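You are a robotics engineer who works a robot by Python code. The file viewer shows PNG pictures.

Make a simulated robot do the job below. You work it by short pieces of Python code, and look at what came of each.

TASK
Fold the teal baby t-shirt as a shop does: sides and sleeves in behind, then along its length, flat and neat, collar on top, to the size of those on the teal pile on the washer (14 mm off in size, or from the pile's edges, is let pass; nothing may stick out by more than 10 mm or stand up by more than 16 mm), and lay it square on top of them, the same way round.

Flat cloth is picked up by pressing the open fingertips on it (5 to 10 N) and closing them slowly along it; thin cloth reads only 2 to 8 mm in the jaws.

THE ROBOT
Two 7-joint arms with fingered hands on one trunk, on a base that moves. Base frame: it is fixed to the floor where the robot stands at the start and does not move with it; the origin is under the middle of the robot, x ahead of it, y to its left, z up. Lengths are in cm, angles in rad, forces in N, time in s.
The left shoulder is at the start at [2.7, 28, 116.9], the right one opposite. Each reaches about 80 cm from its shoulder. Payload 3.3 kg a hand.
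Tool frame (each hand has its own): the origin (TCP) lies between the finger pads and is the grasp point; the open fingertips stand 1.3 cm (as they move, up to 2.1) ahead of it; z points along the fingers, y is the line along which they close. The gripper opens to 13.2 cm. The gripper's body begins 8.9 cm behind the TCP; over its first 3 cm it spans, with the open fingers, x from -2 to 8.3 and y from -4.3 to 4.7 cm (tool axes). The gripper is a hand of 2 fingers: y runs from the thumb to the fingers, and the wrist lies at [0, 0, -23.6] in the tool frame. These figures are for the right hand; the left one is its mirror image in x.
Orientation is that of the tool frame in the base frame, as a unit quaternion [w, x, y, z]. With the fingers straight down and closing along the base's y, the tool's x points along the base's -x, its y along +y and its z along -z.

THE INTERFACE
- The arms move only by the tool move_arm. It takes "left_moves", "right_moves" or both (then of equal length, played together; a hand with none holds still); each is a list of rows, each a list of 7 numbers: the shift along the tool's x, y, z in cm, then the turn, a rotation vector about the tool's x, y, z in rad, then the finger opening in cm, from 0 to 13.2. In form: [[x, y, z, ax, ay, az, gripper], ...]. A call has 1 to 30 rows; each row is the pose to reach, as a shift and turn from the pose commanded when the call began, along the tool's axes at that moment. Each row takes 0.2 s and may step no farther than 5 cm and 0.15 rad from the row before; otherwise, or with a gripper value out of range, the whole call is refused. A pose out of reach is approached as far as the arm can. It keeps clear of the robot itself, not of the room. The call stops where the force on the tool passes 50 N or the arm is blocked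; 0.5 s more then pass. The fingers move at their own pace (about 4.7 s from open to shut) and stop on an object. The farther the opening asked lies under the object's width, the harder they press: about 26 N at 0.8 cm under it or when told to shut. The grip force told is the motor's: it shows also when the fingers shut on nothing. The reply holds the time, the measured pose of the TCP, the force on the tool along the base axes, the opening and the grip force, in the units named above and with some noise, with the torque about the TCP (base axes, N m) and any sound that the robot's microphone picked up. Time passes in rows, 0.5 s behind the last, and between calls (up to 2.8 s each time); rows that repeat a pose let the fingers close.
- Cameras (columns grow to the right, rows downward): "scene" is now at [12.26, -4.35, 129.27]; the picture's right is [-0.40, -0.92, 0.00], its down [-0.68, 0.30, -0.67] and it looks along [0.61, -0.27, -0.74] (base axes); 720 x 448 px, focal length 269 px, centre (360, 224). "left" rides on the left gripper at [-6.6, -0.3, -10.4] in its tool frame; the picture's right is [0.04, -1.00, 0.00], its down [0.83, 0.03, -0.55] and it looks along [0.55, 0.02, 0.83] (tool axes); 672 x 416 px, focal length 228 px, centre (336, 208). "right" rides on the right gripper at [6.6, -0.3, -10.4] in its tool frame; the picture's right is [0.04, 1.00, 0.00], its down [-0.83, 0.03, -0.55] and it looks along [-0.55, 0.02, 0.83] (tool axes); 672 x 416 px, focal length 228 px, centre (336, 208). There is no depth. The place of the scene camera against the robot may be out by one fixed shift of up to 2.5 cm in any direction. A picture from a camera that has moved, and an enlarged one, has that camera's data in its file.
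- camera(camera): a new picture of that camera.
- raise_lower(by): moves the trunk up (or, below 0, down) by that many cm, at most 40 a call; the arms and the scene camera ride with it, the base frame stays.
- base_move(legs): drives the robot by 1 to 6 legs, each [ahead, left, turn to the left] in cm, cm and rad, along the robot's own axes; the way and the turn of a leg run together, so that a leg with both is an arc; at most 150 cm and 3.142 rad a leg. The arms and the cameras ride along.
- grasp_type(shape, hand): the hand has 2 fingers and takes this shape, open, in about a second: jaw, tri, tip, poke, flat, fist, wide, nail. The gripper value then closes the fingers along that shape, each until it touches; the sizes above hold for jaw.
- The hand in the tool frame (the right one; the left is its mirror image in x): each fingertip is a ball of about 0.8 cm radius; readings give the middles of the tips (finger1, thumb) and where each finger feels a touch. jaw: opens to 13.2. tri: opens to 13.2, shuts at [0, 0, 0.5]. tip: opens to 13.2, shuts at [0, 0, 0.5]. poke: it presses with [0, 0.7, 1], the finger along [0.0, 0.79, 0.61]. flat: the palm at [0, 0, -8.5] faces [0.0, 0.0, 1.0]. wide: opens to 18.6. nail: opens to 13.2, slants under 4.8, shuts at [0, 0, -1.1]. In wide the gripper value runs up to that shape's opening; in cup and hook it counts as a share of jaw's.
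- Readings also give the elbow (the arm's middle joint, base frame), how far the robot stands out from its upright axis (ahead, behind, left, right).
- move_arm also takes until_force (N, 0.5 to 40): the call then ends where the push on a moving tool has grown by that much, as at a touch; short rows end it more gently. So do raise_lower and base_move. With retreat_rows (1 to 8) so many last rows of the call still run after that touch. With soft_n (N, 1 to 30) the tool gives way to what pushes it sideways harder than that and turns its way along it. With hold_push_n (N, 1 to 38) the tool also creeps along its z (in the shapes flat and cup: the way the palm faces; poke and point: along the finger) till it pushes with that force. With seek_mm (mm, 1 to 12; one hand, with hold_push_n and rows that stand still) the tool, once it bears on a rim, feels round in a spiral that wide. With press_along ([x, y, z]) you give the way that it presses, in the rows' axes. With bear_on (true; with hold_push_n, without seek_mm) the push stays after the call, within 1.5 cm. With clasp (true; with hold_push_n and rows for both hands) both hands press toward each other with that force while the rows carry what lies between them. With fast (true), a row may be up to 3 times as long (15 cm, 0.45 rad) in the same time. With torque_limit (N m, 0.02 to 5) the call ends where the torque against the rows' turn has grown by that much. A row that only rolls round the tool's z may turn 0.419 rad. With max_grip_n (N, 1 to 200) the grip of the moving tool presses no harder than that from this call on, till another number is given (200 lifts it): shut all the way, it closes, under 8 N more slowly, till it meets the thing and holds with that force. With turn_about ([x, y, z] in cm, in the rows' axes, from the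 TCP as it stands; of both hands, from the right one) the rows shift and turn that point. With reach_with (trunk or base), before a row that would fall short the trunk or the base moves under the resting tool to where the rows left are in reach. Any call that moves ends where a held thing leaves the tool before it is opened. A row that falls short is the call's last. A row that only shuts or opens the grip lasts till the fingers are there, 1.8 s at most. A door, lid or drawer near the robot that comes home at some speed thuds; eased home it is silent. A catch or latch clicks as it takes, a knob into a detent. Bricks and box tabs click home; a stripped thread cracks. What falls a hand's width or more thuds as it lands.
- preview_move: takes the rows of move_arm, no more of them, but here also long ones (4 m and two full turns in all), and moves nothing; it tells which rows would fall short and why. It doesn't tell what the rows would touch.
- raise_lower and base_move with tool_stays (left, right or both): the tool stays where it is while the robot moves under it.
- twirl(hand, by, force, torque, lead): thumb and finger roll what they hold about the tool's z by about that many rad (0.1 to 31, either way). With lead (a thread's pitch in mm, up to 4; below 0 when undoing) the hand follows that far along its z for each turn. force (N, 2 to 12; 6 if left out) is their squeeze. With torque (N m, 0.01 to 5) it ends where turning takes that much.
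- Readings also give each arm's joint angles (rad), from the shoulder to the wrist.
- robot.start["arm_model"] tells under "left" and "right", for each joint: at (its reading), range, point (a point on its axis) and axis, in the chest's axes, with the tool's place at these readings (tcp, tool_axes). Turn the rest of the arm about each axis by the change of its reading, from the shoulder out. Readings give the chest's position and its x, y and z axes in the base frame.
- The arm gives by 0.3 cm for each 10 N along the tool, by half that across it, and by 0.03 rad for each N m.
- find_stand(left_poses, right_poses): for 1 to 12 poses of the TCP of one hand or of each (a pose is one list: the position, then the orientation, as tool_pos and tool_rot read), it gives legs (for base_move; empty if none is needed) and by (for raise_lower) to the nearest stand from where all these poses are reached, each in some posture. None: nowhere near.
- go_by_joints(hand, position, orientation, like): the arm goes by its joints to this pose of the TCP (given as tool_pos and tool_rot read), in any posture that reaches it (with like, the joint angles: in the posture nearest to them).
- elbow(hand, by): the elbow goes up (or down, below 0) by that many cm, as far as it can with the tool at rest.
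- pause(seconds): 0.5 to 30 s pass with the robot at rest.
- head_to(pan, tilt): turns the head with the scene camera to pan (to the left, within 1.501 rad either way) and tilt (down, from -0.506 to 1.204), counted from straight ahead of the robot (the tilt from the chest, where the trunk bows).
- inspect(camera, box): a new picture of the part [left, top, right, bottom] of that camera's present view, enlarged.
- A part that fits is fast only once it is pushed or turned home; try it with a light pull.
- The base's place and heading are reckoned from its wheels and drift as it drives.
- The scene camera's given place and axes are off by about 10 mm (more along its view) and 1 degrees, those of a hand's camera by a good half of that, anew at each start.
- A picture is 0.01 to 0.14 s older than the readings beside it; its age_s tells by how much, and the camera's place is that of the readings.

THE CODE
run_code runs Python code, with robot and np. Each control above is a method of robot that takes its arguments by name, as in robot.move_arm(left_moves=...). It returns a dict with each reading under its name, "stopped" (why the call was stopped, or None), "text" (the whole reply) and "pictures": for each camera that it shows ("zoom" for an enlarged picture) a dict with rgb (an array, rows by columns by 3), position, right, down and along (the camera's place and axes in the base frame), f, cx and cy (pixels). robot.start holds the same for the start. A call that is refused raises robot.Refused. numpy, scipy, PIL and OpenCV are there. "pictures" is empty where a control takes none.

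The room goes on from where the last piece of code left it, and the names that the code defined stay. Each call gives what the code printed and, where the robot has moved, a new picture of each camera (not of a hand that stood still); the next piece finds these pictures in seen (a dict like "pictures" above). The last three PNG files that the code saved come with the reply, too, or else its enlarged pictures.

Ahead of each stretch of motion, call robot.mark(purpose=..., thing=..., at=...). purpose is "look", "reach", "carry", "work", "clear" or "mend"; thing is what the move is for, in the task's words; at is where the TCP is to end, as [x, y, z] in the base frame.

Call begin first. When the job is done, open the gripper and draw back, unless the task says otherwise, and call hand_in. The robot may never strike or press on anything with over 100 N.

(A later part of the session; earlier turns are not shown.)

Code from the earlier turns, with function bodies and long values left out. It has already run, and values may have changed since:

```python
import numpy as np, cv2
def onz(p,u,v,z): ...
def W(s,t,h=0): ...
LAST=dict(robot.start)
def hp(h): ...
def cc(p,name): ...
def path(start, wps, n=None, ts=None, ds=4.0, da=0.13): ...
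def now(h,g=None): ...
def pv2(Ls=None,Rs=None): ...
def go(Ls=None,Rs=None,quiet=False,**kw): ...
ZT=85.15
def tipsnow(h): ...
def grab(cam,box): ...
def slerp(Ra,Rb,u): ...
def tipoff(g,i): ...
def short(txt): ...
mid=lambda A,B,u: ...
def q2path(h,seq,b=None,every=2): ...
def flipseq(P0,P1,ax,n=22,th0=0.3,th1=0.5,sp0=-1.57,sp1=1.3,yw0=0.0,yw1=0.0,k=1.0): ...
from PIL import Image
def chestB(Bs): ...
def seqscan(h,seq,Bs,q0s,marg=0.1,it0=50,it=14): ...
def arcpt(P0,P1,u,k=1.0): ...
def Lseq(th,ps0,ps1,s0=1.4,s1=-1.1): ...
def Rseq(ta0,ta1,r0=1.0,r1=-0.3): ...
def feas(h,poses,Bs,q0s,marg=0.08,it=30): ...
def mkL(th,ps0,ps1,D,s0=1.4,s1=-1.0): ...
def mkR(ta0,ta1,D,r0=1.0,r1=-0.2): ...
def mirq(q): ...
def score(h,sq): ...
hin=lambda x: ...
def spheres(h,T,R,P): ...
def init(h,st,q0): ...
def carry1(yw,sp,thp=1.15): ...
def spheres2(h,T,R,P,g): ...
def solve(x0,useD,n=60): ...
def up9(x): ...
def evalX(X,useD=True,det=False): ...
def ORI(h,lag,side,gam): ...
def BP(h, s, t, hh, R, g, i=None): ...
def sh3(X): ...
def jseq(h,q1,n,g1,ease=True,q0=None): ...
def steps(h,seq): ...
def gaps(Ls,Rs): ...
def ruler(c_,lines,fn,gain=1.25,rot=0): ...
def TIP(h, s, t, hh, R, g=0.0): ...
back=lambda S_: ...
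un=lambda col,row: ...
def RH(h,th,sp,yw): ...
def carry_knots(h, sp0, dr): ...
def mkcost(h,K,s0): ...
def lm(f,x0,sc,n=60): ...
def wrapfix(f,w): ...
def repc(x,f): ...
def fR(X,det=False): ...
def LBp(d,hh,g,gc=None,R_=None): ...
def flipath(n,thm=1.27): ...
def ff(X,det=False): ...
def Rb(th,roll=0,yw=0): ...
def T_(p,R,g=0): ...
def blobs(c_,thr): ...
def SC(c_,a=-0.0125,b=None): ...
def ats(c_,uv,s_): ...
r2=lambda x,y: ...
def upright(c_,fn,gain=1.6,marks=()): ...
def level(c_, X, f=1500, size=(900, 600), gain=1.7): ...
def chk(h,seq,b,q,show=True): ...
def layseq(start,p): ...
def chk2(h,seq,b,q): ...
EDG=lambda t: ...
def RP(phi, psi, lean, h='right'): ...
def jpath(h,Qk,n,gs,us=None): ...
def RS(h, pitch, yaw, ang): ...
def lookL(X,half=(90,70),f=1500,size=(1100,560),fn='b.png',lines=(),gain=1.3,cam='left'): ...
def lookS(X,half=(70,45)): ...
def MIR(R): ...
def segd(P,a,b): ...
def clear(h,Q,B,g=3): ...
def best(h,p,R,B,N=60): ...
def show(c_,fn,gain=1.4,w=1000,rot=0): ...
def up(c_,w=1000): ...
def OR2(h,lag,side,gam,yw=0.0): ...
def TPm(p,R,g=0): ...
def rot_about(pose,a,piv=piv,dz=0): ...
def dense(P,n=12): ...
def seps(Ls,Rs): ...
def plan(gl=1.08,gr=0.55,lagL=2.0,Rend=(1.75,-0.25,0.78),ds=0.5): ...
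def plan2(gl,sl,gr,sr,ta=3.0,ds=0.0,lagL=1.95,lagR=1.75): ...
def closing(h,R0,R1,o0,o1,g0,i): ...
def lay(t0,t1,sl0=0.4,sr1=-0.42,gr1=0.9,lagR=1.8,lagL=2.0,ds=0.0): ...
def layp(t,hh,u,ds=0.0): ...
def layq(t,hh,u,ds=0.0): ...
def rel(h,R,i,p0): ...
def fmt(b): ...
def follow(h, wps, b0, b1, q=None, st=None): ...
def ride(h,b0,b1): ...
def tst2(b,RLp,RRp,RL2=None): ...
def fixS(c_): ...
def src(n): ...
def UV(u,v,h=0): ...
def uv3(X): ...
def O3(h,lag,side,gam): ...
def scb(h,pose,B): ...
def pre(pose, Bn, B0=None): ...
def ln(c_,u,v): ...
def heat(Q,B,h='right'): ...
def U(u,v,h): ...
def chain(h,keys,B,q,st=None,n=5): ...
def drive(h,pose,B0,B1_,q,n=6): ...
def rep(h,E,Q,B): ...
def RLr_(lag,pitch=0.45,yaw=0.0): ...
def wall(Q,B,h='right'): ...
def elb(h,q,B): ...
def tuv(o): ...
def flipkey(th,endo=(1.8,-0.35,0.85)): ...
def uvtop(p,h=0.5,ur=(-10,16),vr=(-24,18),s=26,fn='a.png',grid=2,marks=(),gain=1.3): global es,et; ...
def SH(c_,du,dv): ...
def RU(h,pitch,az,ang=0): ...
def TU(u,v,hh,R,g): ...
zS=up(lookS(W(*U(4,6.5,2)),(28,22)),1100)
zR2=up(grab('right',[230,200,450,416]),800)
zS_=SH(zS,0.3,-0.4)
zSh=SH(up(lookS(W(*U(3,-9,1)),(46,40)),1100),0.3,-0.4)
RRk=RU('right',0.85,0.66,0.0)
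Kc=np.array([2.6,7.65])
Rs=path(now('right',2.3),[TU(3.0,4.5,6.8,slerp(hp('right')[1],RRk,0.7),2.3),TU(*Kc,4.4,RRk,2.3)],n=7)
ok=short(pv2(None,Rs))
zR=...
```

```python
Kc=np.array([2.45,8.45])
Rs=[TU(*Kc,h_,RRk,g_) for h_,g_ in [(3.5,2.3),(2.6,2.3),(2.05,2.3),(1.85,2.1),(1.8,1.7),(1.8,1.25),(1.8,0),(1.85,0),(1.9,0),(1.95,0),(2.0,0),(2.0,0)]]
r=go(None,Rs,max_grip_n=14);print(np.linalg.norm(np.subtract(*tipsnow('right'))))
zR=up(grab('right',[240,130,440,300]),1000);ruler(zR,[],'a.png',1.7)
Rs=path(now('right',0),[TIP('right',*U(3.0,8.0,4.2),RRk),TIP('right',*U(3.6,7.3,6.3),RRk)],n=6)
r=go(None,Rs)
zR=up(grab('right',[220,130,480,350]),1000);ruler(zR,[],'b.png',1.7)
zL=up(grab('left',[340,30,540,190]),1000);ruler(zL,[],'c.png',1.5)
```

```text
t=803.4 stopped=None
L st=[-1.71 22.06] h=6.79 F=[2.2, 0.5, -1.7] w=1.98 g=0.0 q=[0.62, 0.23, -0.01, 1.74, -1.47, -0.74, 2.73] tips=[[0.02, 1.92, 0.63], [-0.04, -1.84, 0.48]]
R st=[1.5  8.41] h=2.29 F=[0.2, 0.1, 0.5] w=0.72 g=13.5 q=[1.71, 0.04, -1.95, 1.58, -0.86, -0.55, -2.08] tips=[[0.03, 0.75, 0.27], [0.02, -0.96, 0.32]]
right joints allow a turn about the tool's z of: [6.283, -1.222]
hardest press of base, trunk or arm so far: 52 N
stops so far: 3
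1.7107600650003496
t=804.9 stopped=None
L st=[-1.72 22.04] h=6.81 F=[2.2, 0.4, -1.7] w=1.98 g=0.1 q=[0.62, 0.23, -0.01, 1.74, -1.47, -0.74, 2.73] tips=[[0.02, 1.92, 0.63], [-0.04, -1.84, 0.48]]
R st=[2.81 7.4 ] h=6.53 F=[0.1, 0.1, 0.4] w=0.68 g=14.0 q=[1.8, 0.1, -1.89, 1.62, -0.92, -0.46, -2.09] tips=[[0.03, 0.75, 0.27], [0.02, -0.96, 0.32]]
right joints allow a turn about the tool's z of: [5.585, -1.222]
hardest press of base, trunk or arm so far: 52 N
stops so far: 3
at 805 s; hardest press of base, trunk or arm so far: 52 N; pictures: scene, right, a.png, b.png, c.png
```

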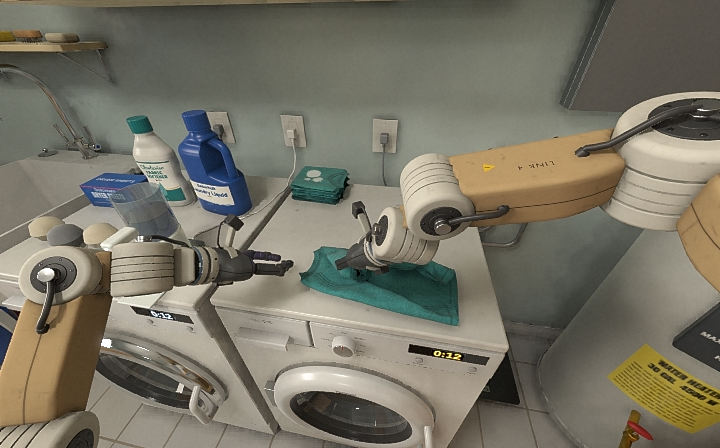

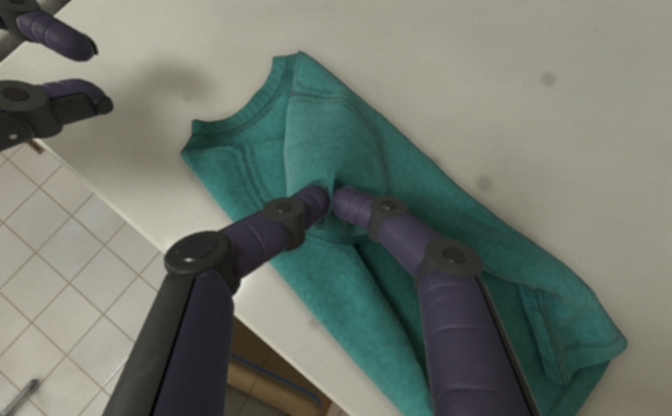

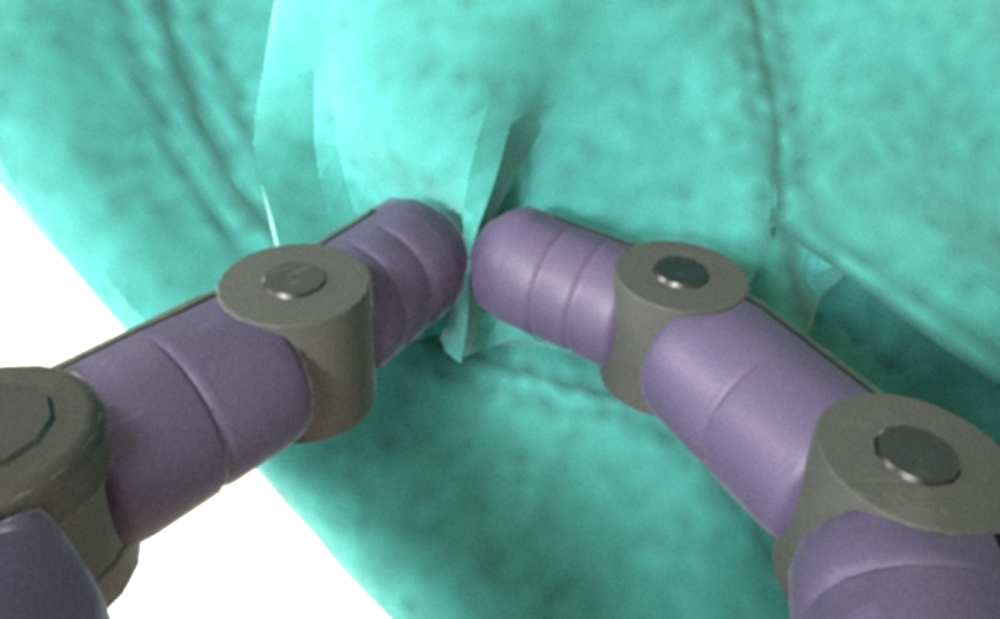

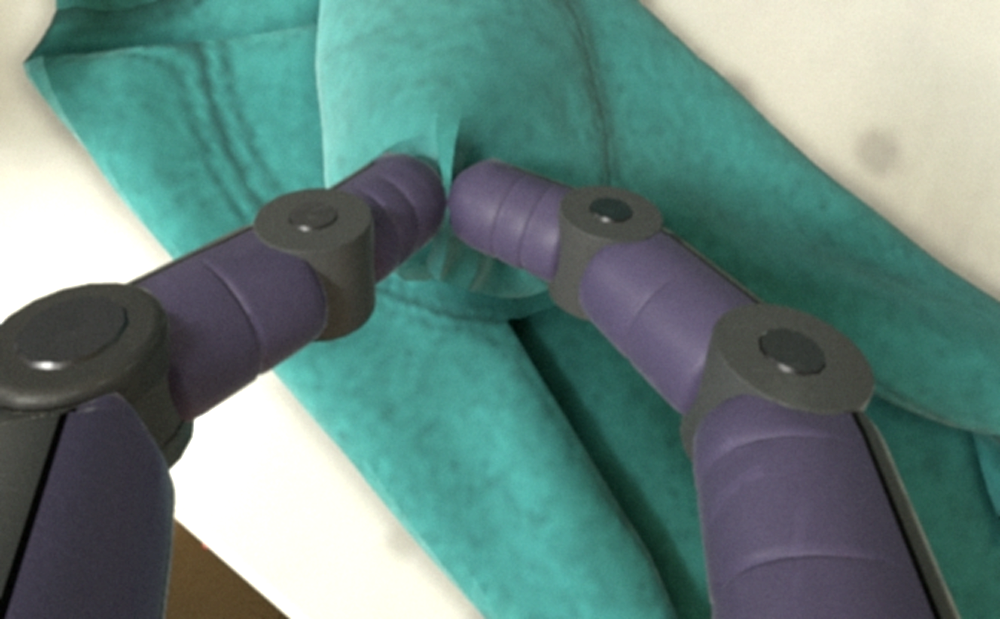

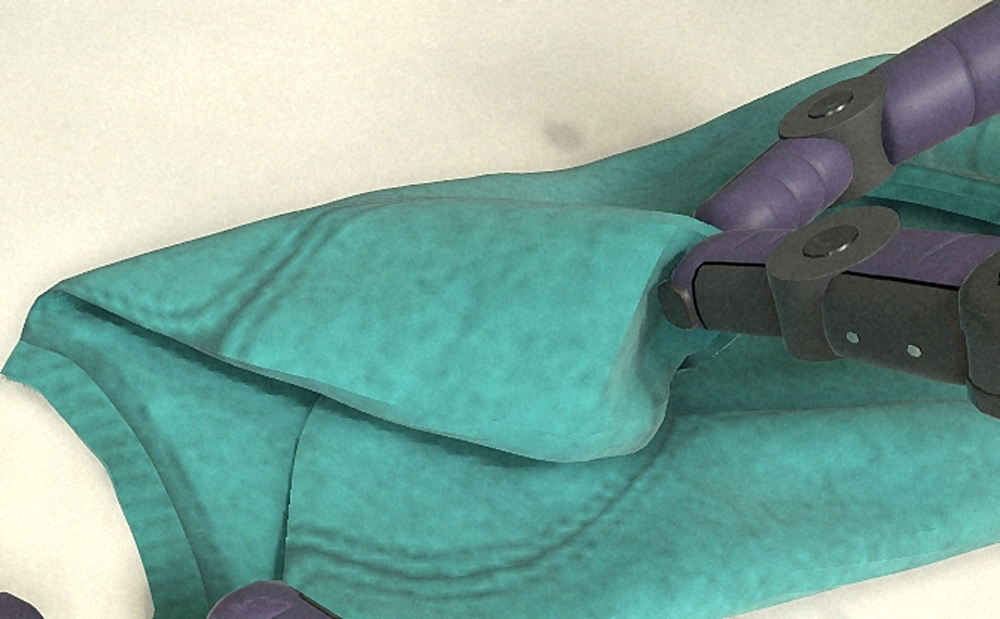

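```python
zS=up(lookS(W(*U(4,5.5,3)),(26,20)),1000);ruler(zS,[[W(*U(3,3.5,2))],[W(*U(6.1,4.9,2.5))]],'a.png',1.7)
zR=up(grab('right',[300,195,400,265]),1000);ruler(zR,[[W(*U(3,3.5,2))],[W(*U(6.1,4.9,2.5))]],'b.png',2.0)
```

```text
at 806 s; hardest press of base, trunk or arm so far: 52 N; pictures: a.png, b.png
```

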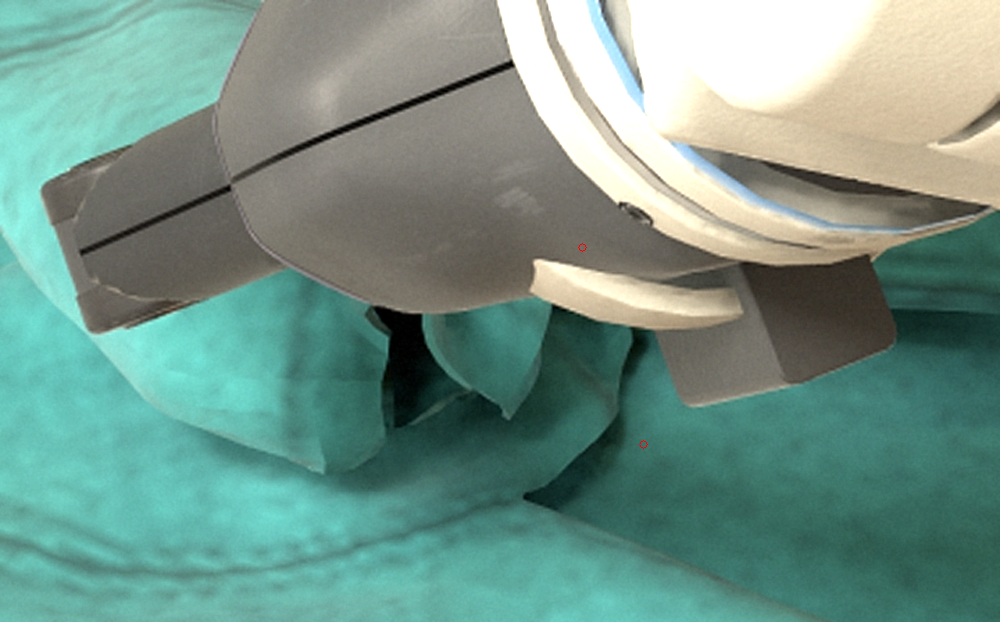

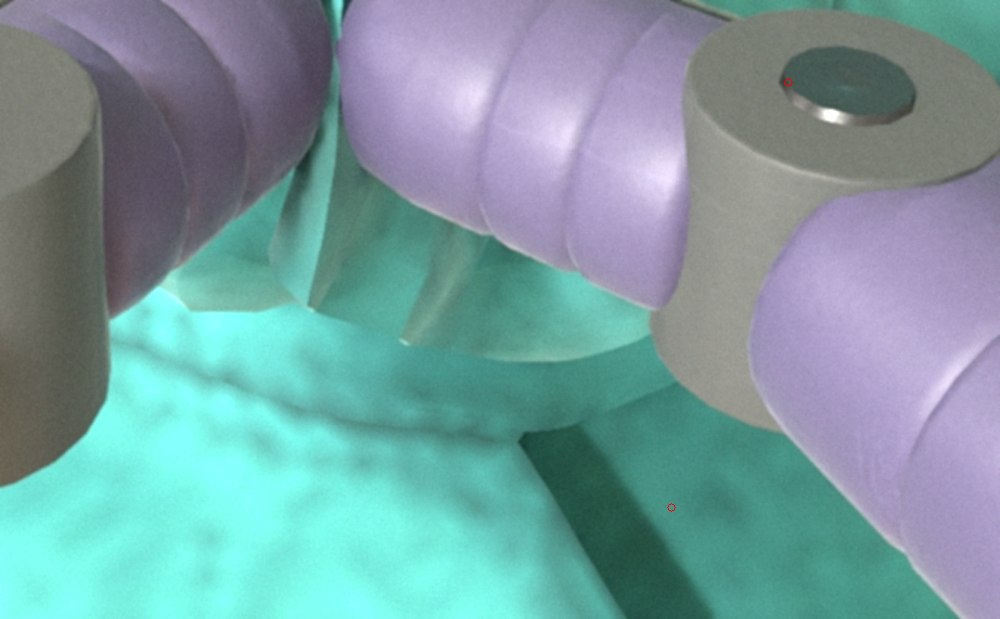

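```python
RRk2=RU('right',0.85,0.7,0.3)
Rs=path(now('right',0),[TIP('right',*U(3.5,7.3,5.5),slerp(RRk,RRk2,0.5)),TIP('right',*U(3.1,9.0,4.4),RRk2),TIP('right',*U(2.6,9.6,3.5),RRk2)],n=7)
r=go(None,Rs)
zS=up(lookS(W(*U(3.5,6,2.5)),(26,20)),1000);ruler(zS,[],'a.png',1.7)
zR=up(grab('right',[240,130,460,320]),1000);ruler(zR,[],'b.png',1.7)
```

```text
t=807.7 stopped=None
L st=[-1.71 22.05] h=6.80 F=[2.4, 0.5, -1.6] w=1.98 g=0.1 q=[0.62, 0.23, -0.01, 1.74, -1.47, -0.74, 2.73] tips=[[0.02, 1.92, 0.63], [-0.04, -1.84, 0.48]]
R st=[1.79 9.57] h=3.70 F=[0.1, 0.1, 1.1] w=0.67 g=14.3 q=[1.78, 0.01, -2.0, 1.55, -0.81, -0.46, -2.4] tips=[[0.03, 0.75, 0.27], [0.02, -0.96, 0.32]]
right joints allow a turn about the tool's z of: [6.283, -0.873]
hardest press of base, trunk or arm so far: 52 N
stops so far: 3
at 808 s; hardest press of base, trunk or arm so far: 52 N; pictures: scene, right, a.png, b.png
```

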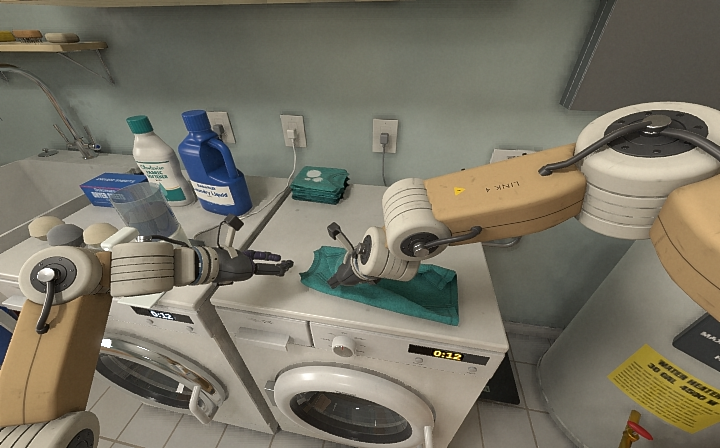

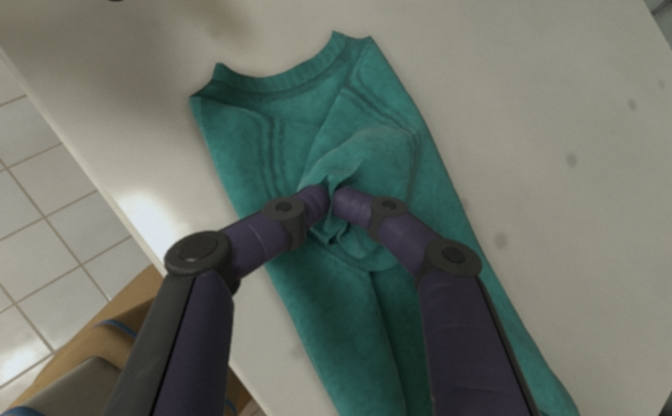

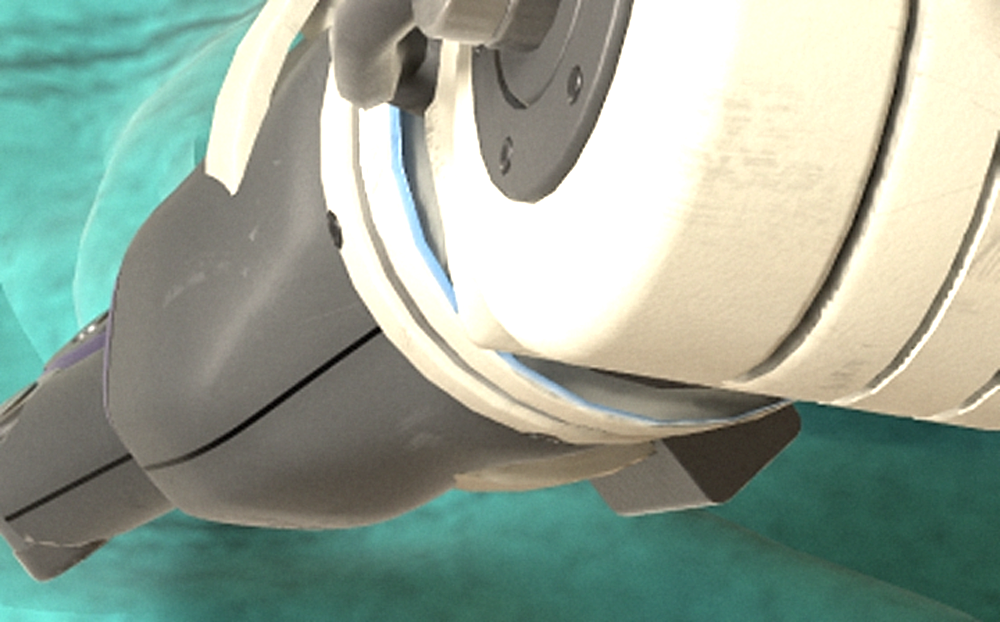

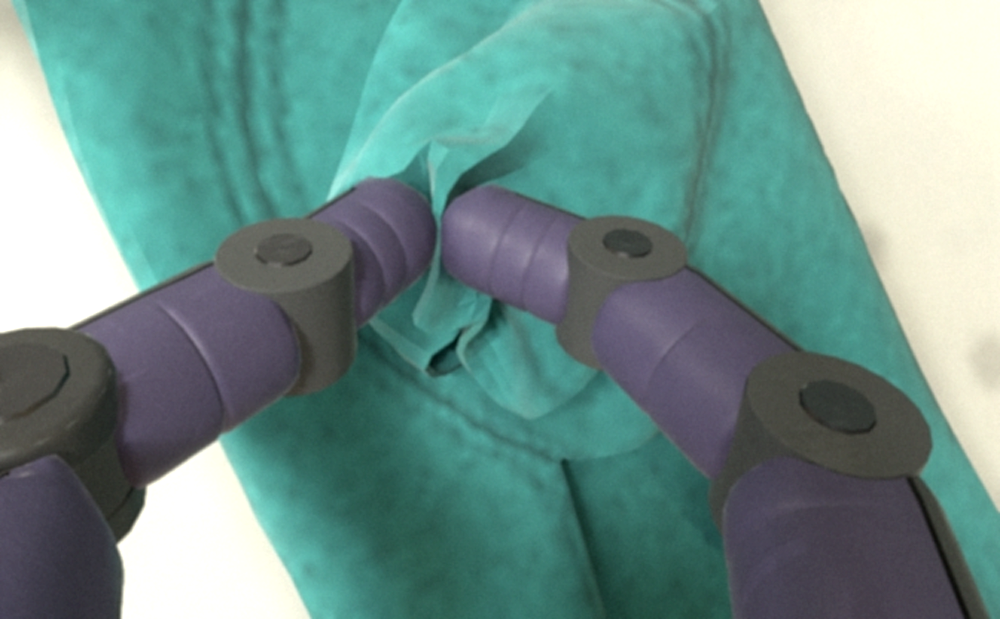

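```python
RRk3=RU('right',0.85,1.1,-0.1);RLc=RU('left',0.45,-0.15,1.0)
Rs=path(now('right',0),[TIP('right',*U(3.4,8.2,5.6),slerp(RRk2,RRk3,0.5)),TIP('right',*U(4.3,7.6,7.4),RRk3)],n=9)
Ls=path(now('left',2.0),[TU(-4.5,14,6.0,slerp(hp('left')[1],RLc,0.6),2.6),TU(-5.0,10.8,4.8,RLc,3.0)],n=9)
ok=short(pv2(Ls,Rs));print(ok,steps('left',Ls),steps('right',Rs),gaps(Ls,Rs)[0],q2path('left',Ls)[-1].round(2),q2path('right',Rs)[-1].round(2))
if ok=='every row is in reach' and gaps(Ls,Rs)[0].min()>2:
    robot.mark(purpose='mend',thing='teal baby t-shirt (corners of the far cuff)',at=[float(x) for x in Ls[-1][0]])
    r=go(Ls,Rs)
    zS=up(lookS(W(*U(3.5,7,3.5)),(30,24)),1000);ruler(zS,[],'a.png',1.7)
    zL=up(grab('left',[240,70,460,260]),1000);ruler(zL,[],'c.png',1.6)
    zR=up(grab('right',[240,130,460,320]),1000);ruler(zR,[],'b.png',1.7)
```

```text
every row is in reach (np.float64(2.23), np.float64(0.12)) (np.float64(0.64), np.float64(0.032)) [7.2 6.1 5.4 5.  4.6 4.4 4.4 4.6 4.9] [-0.14 -0.33 -0.48  2.15  0.35 -0.96  1.96] [ 1.79  0.28 -1.94  1.56 -0.6  -0.13 -2.6 ]
t=811.4 stopped=None
L st=[-6.35 10.35] h=5.09 F=[2.0, 1.3, -2.3] w=2.83 g=0.0 q=[0.01, -0.11, -0.66, 2.16, 0.52, -1.0, 2.13] tips=[[-0.06, 2.35, 0.69], [-0.01, -2.38, 0.51]]
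R st=[3.64 7.64] h=7.65 F=[-0.2, 0.1, 0.5] w=0.67 g=14.1 q=[1.8, 0.28, -1.93, 1.56, -0.61, -0.13, -2.59] tips=[[0.03, 0.75, 0.27], [0.02, -0.96, 0.32]]
left joints allow a turn about the tool's z of: [6.283, 0.0]
right joints allow a turn about the tool's z of: [6.283, -0.698]
hardest press of base, trunk or arm so far: 52 N
stops so far: 3
at 812 s; hardest press of base, trunk or arm so far: 52 N; pictures: scene, right, left, a.png, c.png, b.png
```

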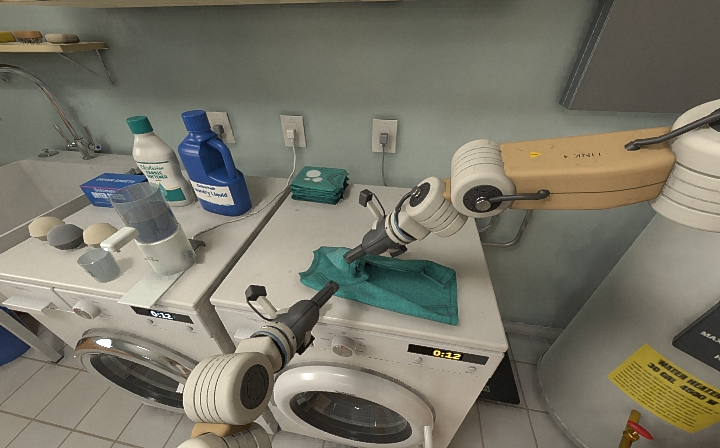

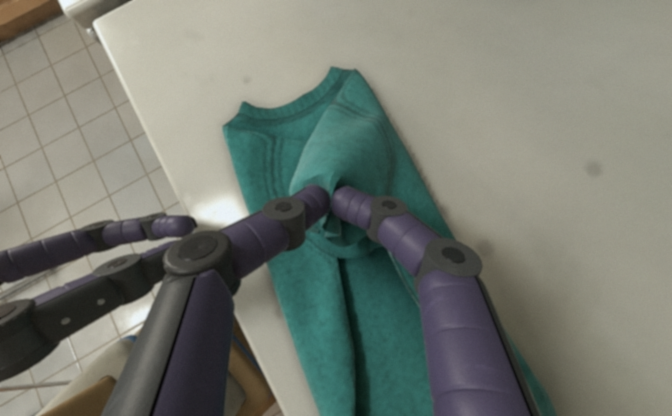

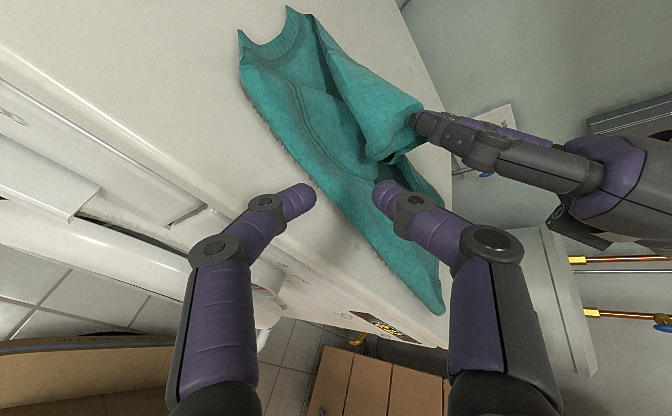

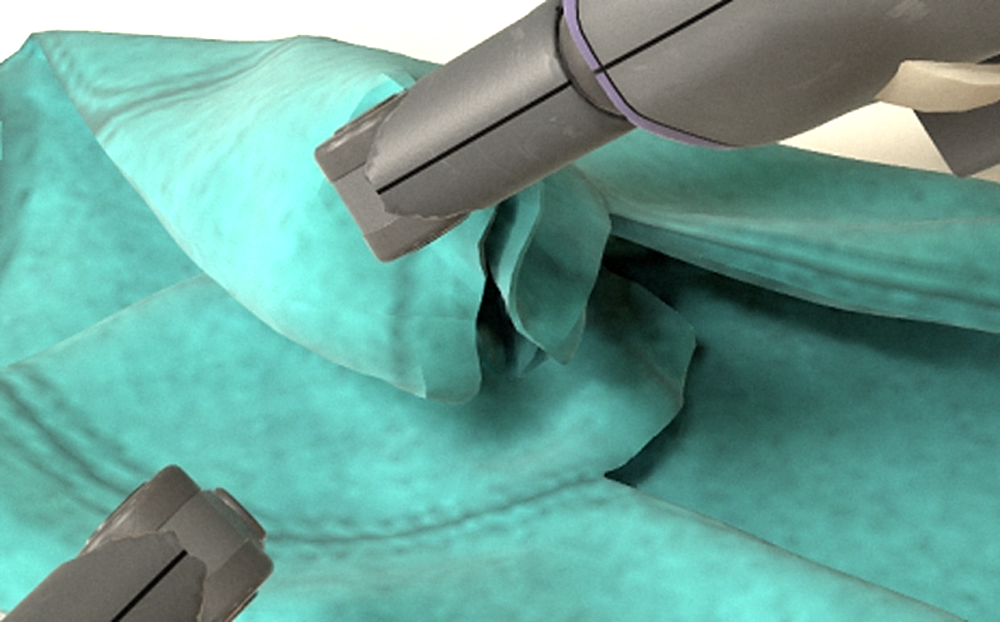

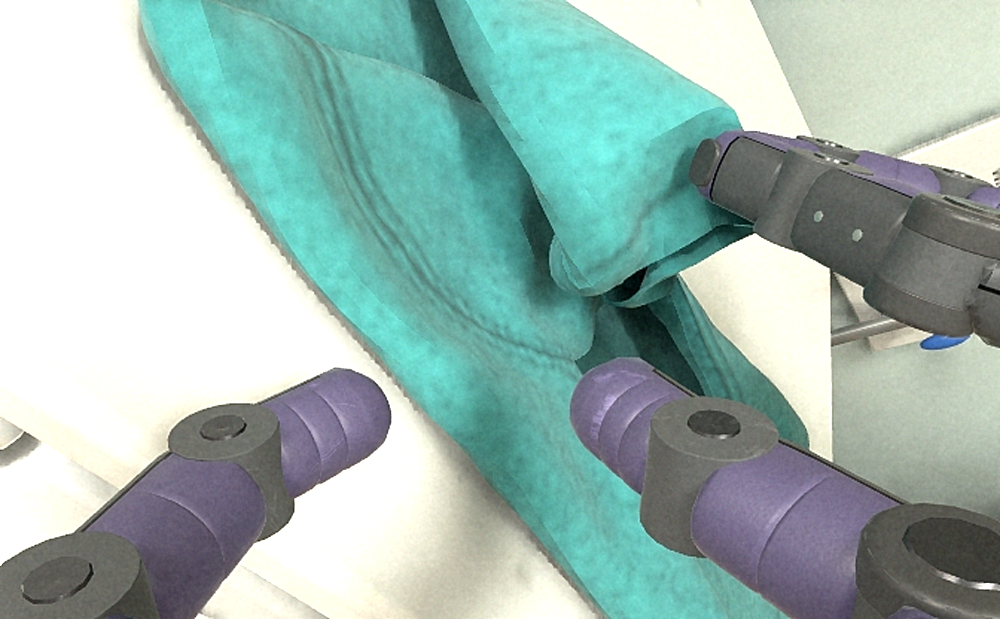

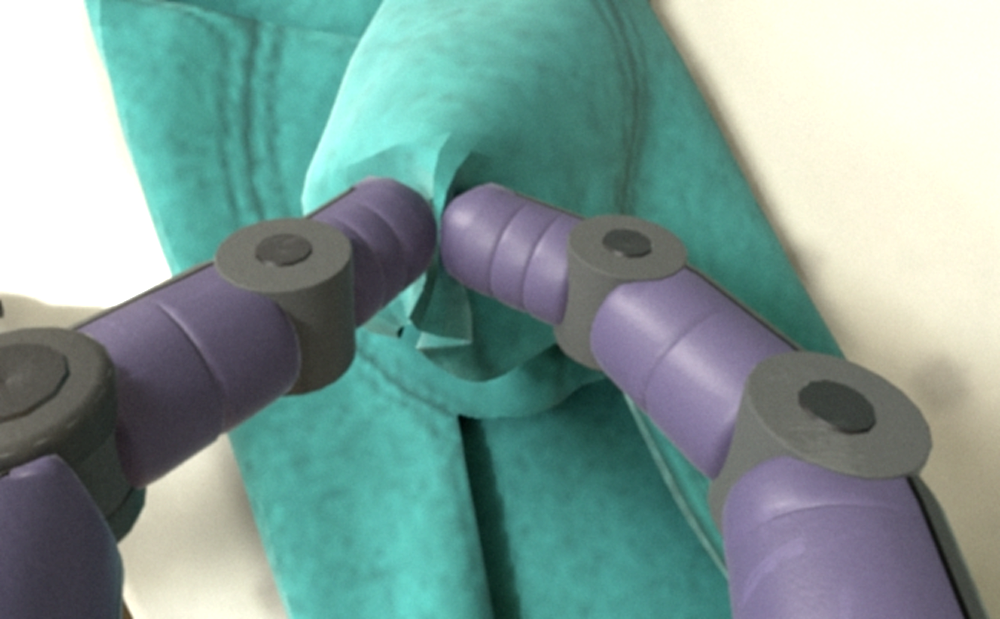

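```python
zS_=SH(zS,0.3,-0.4)
for nm,o in [('top corner stitch',[(zS_,424,397),(zL,556,240)]),('top corner end',[(zS_,470,400),(zL,583,294)]),('cuff upper',[(zS_,478,320),(zL,648,268)]),('lower corner',[(zS_,565,363),(zL,632,305),(zR,478,380)]),('lower corner SR',[(zS_,565,363),(zR,478,380)]),('top edge',[(zS_,290,338),(zL,520,150)]),('armpit',[(zS_,610,215),(zL,680,275)]),('near armpit',[(zS_,605,475),(zL,575,362)])]: print(nm,tuv(o))
print([uv3(x) for x in tipsnow('right')])
```

```text
top corner stitch (array([3.33, 8.03, 2.5 ]), array([0.48, 0.48]))
top corner end (array([2.53, 6.94, 3.02]), array([0.13, 0.13]))
cuff upper (array([2.69, 6.81, 4.84]), array([0.17, 0.17]))
lower corner (array([3.48, 5.31, 3.39]), array([0.29, 0.19, 0.18]))
lower corner SR (array([3.52, 5.32, 3.  ]), array([0.17, 0.17]))
top edge (array([ 3.78, 10.51,  2.96]), array([0.48, 0.48]))
armpit (array([4.97, 4.93, 4.79]), array([0.24, 0.24]))
near armpit (array([2.68, 4.67, 1.36]), array([0.05, 0.05]))
[array([5.01, 7.09, 7.42]), array([3.57, 8.01, 7.48])]
at 812 s; hardest press of base, trunk or arm so far: 52 N; pictures: none, as the robot has not moved
```

```python
RRk4=RU('right',0.85,0.85,-0.25)
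Rs=path(now('right',0),[TIP('right',*U(3.7,7.9,5.9),slerp(RRk3,RRk4,0.4)),TIP('right',*U(3.9,6.9,4.4),RRk4),TIP('right',*U(3.9,6.2,3.2),RRk4)],n=7)
Rs+=[TU(3.9,6.2,h_,RRk4,g_) for h_,g_ in [(3.0,1.4),(2.9,1.9),(2.9,2.3),(3.0,2.5),(4.0,2.5)]]+[TU(4.3,4.6,6.0,slerp(RRk4,RRk3,0.5),2.5),TU(4.8,1.8,7.3,RRk3,2.5),TU(5.2,-1,7.6,RRk3,2.5)]
ok=short(pv2(None,Rs));print(ok,steps('right',Rs),gaps([now('left')]*len(Rs),Rs)[0].min())
if ok=='every row is in reach' and steps('right',Rs)[1]<0.15:
    r=go(None,Rs)
    zS=up(lookS(W(*U(3.5,8,2.5)),(34,26)),1000);ruler(zS,[],'a.png',1.6)
    zL=up(grab('left',[240,30,460,220]),1000);ruler(zL,[],'c.png',1.6)
    zR=up(grab('right',[200,40,400,200]),1000);ruler(zR,[],'b.png',1.7)
```

```text
every row is in reach (np.float64(3.15), np.float64(0.188)) 3.2
at 815 s; hardest press of base, trunk or arm so far: 52 N; pictures: scene
```

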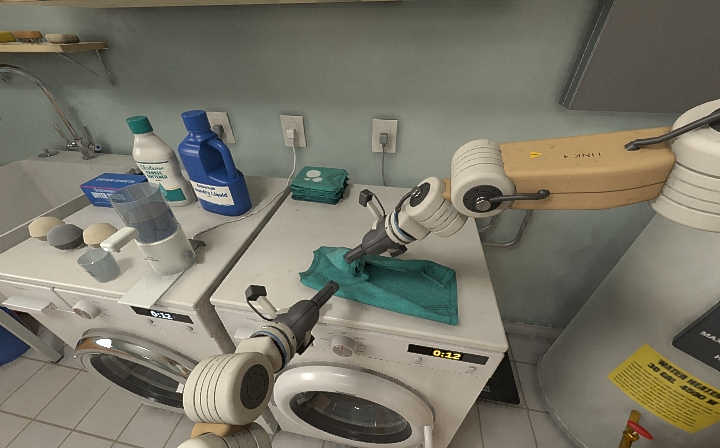

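```python
Rs=Rs[:-3]+[TU(4.3,4.6,6.0,slerp(RRk4,RRk3,0.3),2.5),TU(4.8,1.8,7.3,slerp(RRk4,RRk3,0.65),2.5),TU(5.2,-1,7.6,RRk3,2.5)]
r=go(None,Rs)
zS=up(lookS(W(*U(3.5,8,2.5)),(34,26)),1000);ruler(zS,[],'a.png',1.6)
zL=up(grab('left',[240,30,460,220]),1000);ruler(zL,[],'c.png',1.6)
zR=up(grab('right',[200,40,400,200]),1000);ruler(zR,[],'b.png',1.7)
```

```text
t=821.8 stopped=None
L st=[-6.31 10.35] h=5.03 F=[1.8, 1.4, -2.1] w=2.83 g=0.0 q=[0.0, -0.1, -0.66, 2.15, 0.51, -1.0, 2.15] tips=[[-0.06, 2.35, 0.69], [-0.01, -2.38, 0.51]]
R st=[ 5.08 -0.79] h=7.92 F=[-0.1, 0.1, 0.5] w=2.55 g=0.0 q=[1.84, 0.56, -1.97, 1.76, -0.58, -0.11, -2.69] tips=[[0.0, 2.16, 0.52], [0.0, -2.06, 0.51]]
right joints allow a turn about the tool's z of: [6.109, -0.524]
hardest press of base, trunk or arm so far: 52 N
stops so far: 3
at 822 s; hardest press of base, trunk or arm so far: 52 N; pictures: scene, right, a.png, c.png, b.png
```

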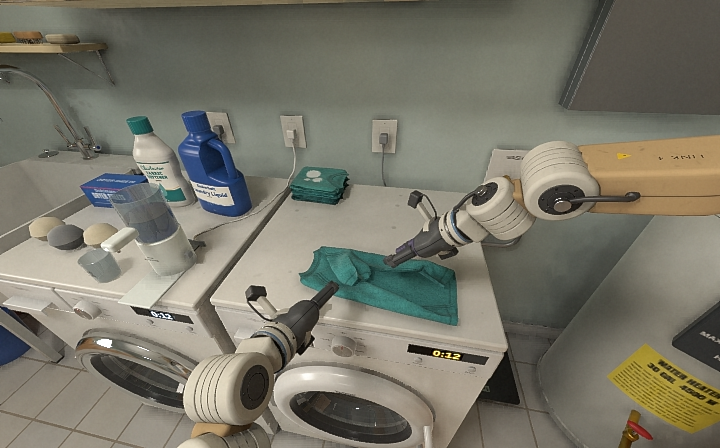

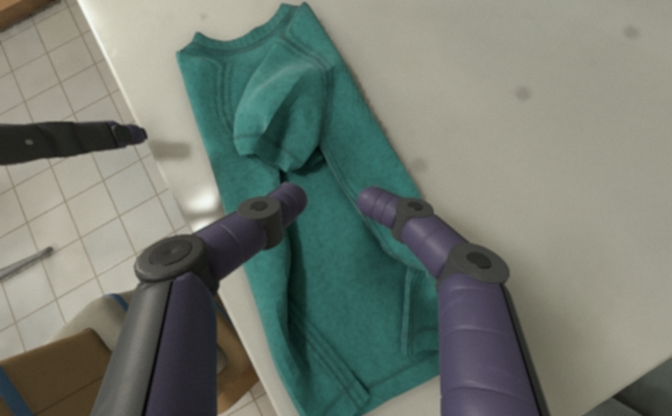

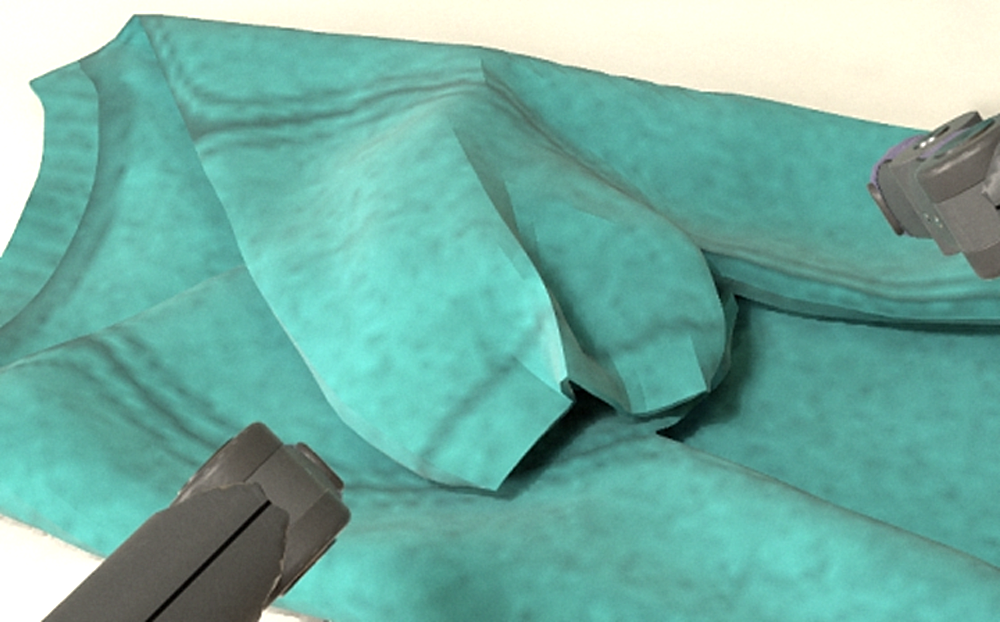

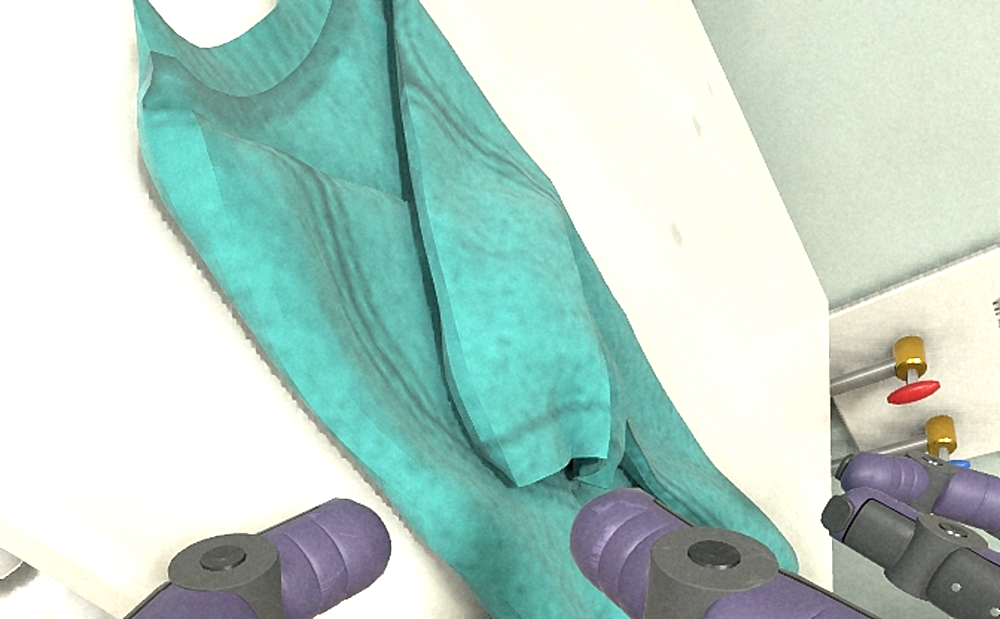

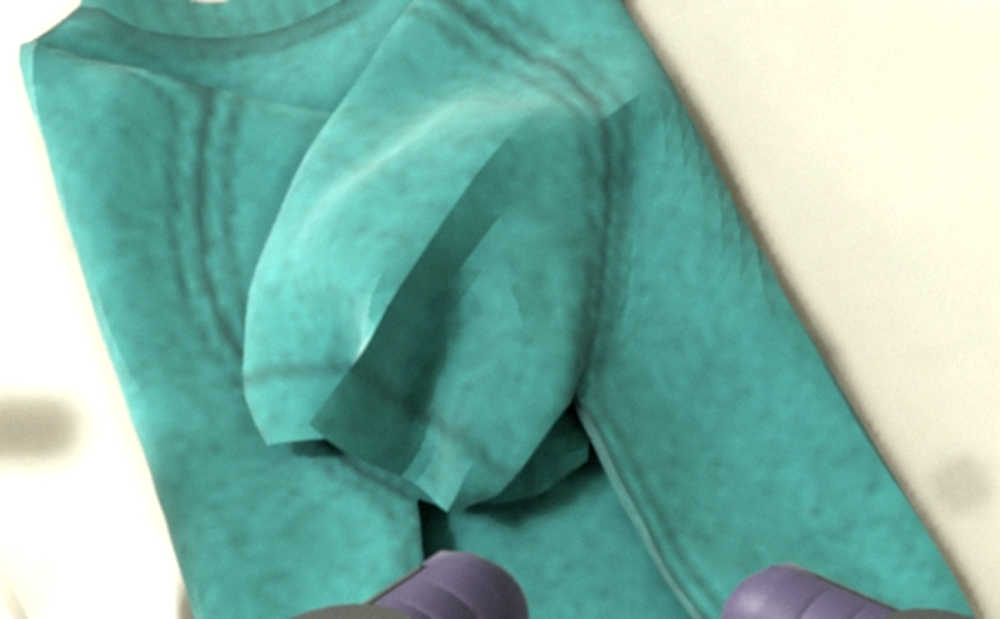

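```python
zS_=SH(zS,0.3,-0.4)
for nm,o in [('top corner',[(zS_,497,490),(zL,519,486),(zR,267,443)]),('ridge end',[(zS_,566,381),(zL,606,458),(zR,311,424)]),('lower corner',[(zS_,707,392),(zR,448,511)]),('armpit',[(zS_,705,252),(zR,578,400)]),('ridge root',[(zS_,452,125),(zR,503,140)]),('armhole peak',[(zS_,483,62),(zR,603,118)]),('top edge',[(zS_,246,267),(zL,410,200),(zR,333,113)])]: print(nm,tuv(o))
```

```text
top corner (array([0.57, 7.22, 1.65]), array([0.1 , 0.08, 0.05]))
ridge end (array([1.85, 6.15, 3.39]), array([0.12, 0.11, 0.01]))
lower corner (array([3.21, 3.84, 1.93]), array([0.03, 0.03]))
armpit (array([6.66, 4.51, 1.95]), array([0.07, 0.07]))
ridge root (array([7.92, 9.67, 3.13]), array([0., 0.]))
armhole peak (array([10.1 ,  9.5 ,  2.69]), array([0.13, 0.13]))
top edge (array([ 5.25, 13.41,  1.4 ]), array([0.25, 0.11, 0.16]))
at 822 s; hardest press of base, trunk or arm so far: 52 N; pictures: none, as the robot has not moved
```

```python
import inspect as _insp, time
cs=SC(cc(robot.camera(camera='scene')['pictures']['scene'],'scene'))
cl=cc(robot.camera(camera='left')['pictures']['left'],'left');cr=cc(robot.camera(camera='right')['pictures']['right'],'right')
Image.fromarray(up(cs,1200)['rgb']).save('s.png');Image.fromarray(up(cl,1100)['rgb']).save('l.png');Image.fromarray(up(cr,1100)['rgb']).save('r.png')
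```

```text
at 822 s; hardest press of base, trunk or arm so far: 52 N; pictures: s.png, l.png, r.png
```

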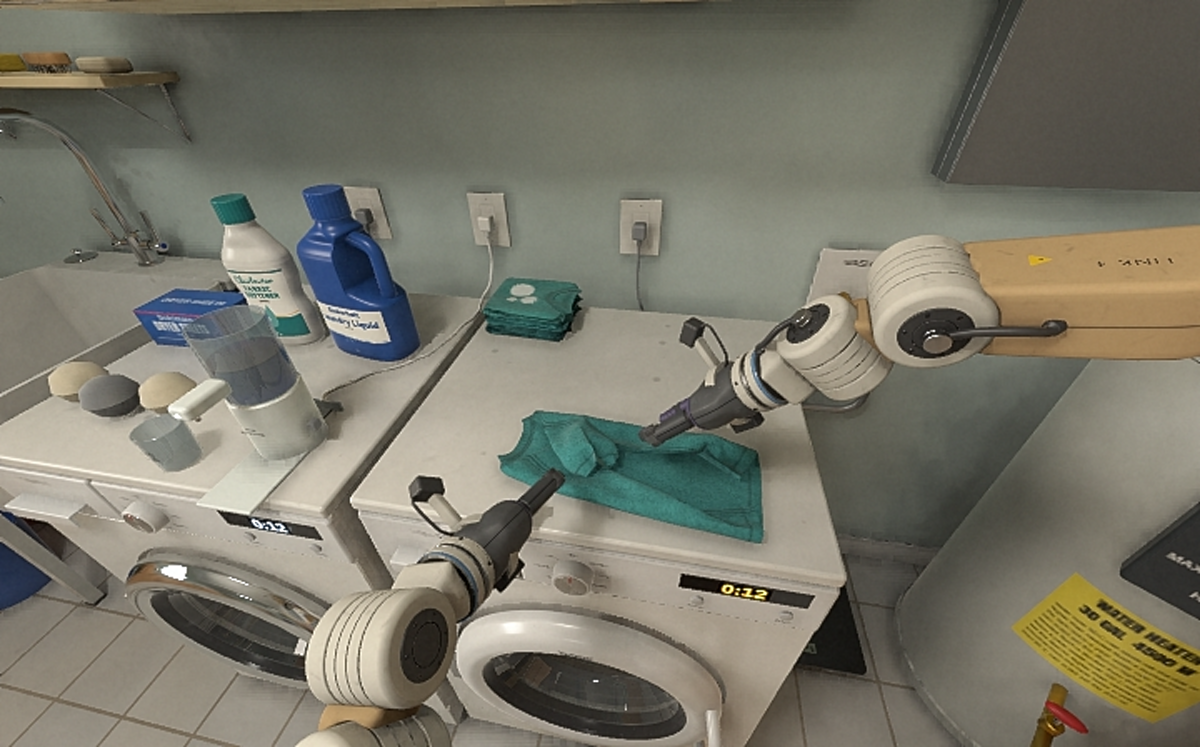

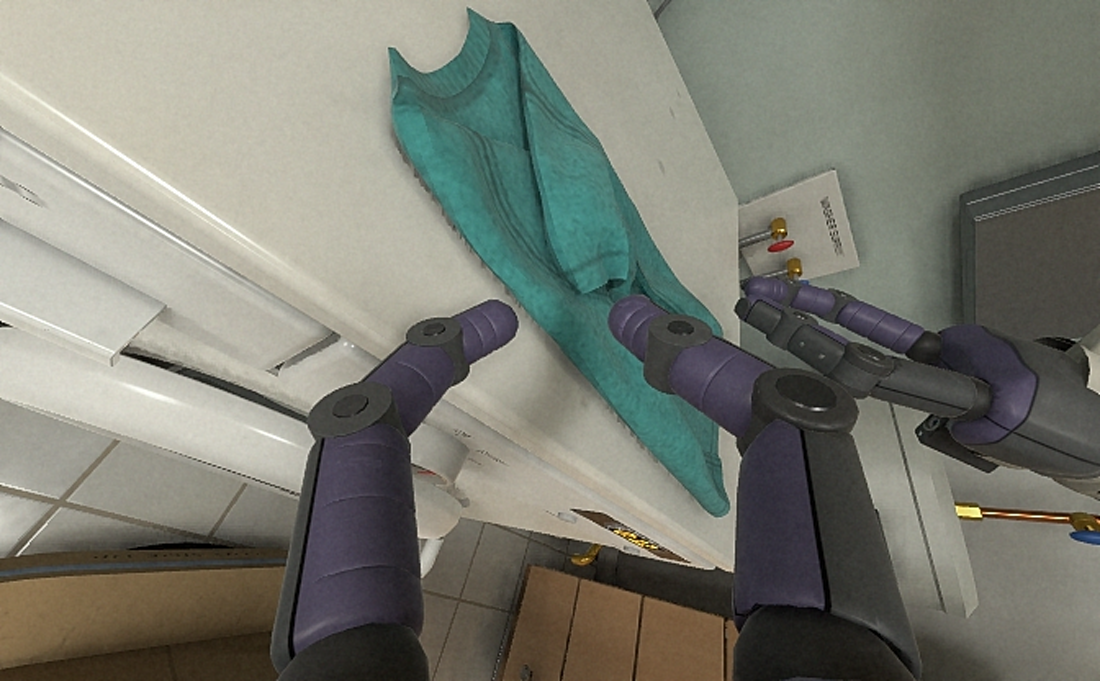

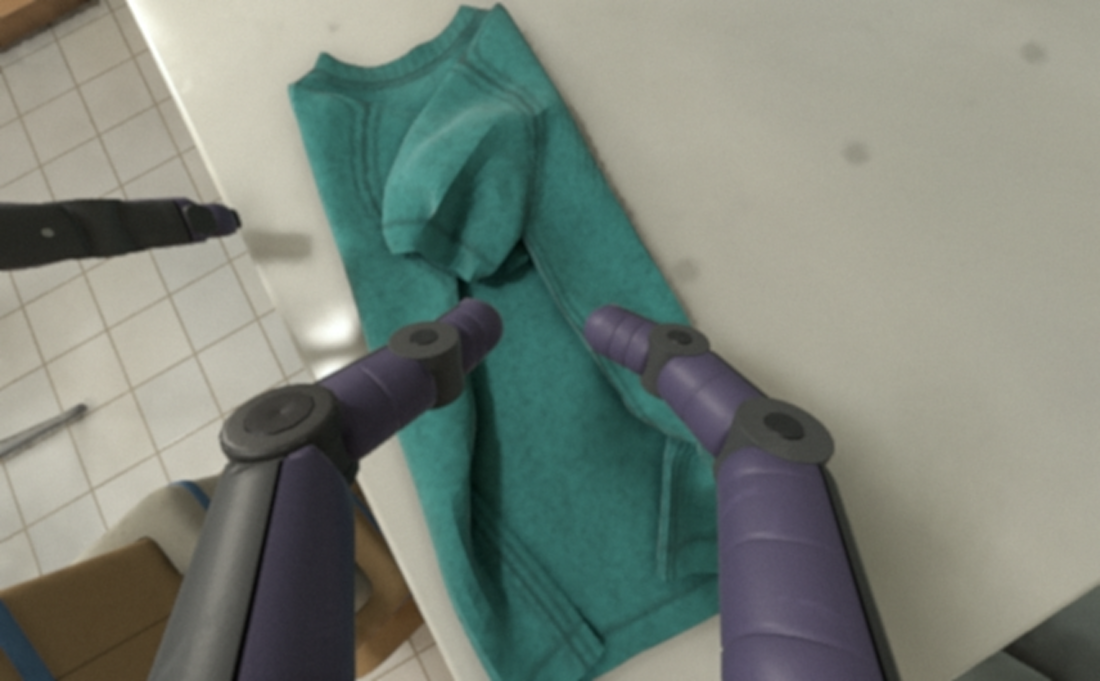

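```python
zs=SC(grab('scene',[290,232,470,335]));Image.fromarray(np.clip(up(zs,1300)['rgb']*1.25,0,255).astype('u1')).save('s.png')
zr=grab('right',[190,10,390,200]);Image.fromarray(np.clip(up(zr,900)['rgb']*1.2,0,255).astype('u1')).save('r.png')
zl=grab('left',[230,0,440,210]);Image.fromarray(np.clip(up(zl,900)['rgb']*1.2,0,255).astype('u1')).save('l.png')
print(LAST['text'][:1500])
```

```text
clock: 821.8
left_tool_pos: [38.16, -7.31, 90.18]
left_tool_rot: [0.468, -0.413, 0.74, -0.25]
left_ft_force: [1.8, 1.4, -2.1]
left_wrist_torque: [-0.11, -0.17, -0.2]
left_width: 2.83
left_gripper_force: 0.0
left_shape: jaw
left_fingertips: [[-0.06, 2.35, 0.69], [-0.01, -2.38, 0.51]]
left_joint angles: [0.005, -0.103, -0.656, 2.154, 0.511, -1.0, 2.147]
left_elbow: [-6.7, -7.1, 88.2]
right_tool_pos: [50.46, -17.44, 93.07]
right_tool_rot: [-0.225, 0.779, 0.517, 0.273]
right_ft_force: [-0.1, 0.1, 0.5]
right_wrist_torque: [-0.03, 0.01, 0.0]
right_width: 2.55
right_gripper_force: 0.0
right_shape: jaw
right_fingertips: [[0.0, 2.16, 0.52], [0.0, -2.06, 0.51]]
right_joint angles: [1.84, 0.557, -1.972, 1.759, -0.585, -0.11, -2.691]
right_elbow: [42.0, -55.9, 122.0]
right joints allow a turn about the tool's z of: [6.109, -0.524]
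trunk travel left (down, up): [-45.1, 31.0]
robot x, y, heading: [-0.69, -29.88, 0.422]
stands out: [55.0, 30.0, 34.0, 48.0]
chest position: [0.21, -29.69, 116.99]
chest axes: [[0.9104, 0.4122, -0.036], [-0.4125, 0.911, 0.0006], [0.033, 0.0143, 0.9994]]
head pan, tilt: [-0.051, 0.621]
hardest press of base, trunk or arm so far: 52 N
stops so far: 3
at 822 s; hardest press of base, trunk or arm so far: 52 N; pictures: s.png, r.png, l.png
```

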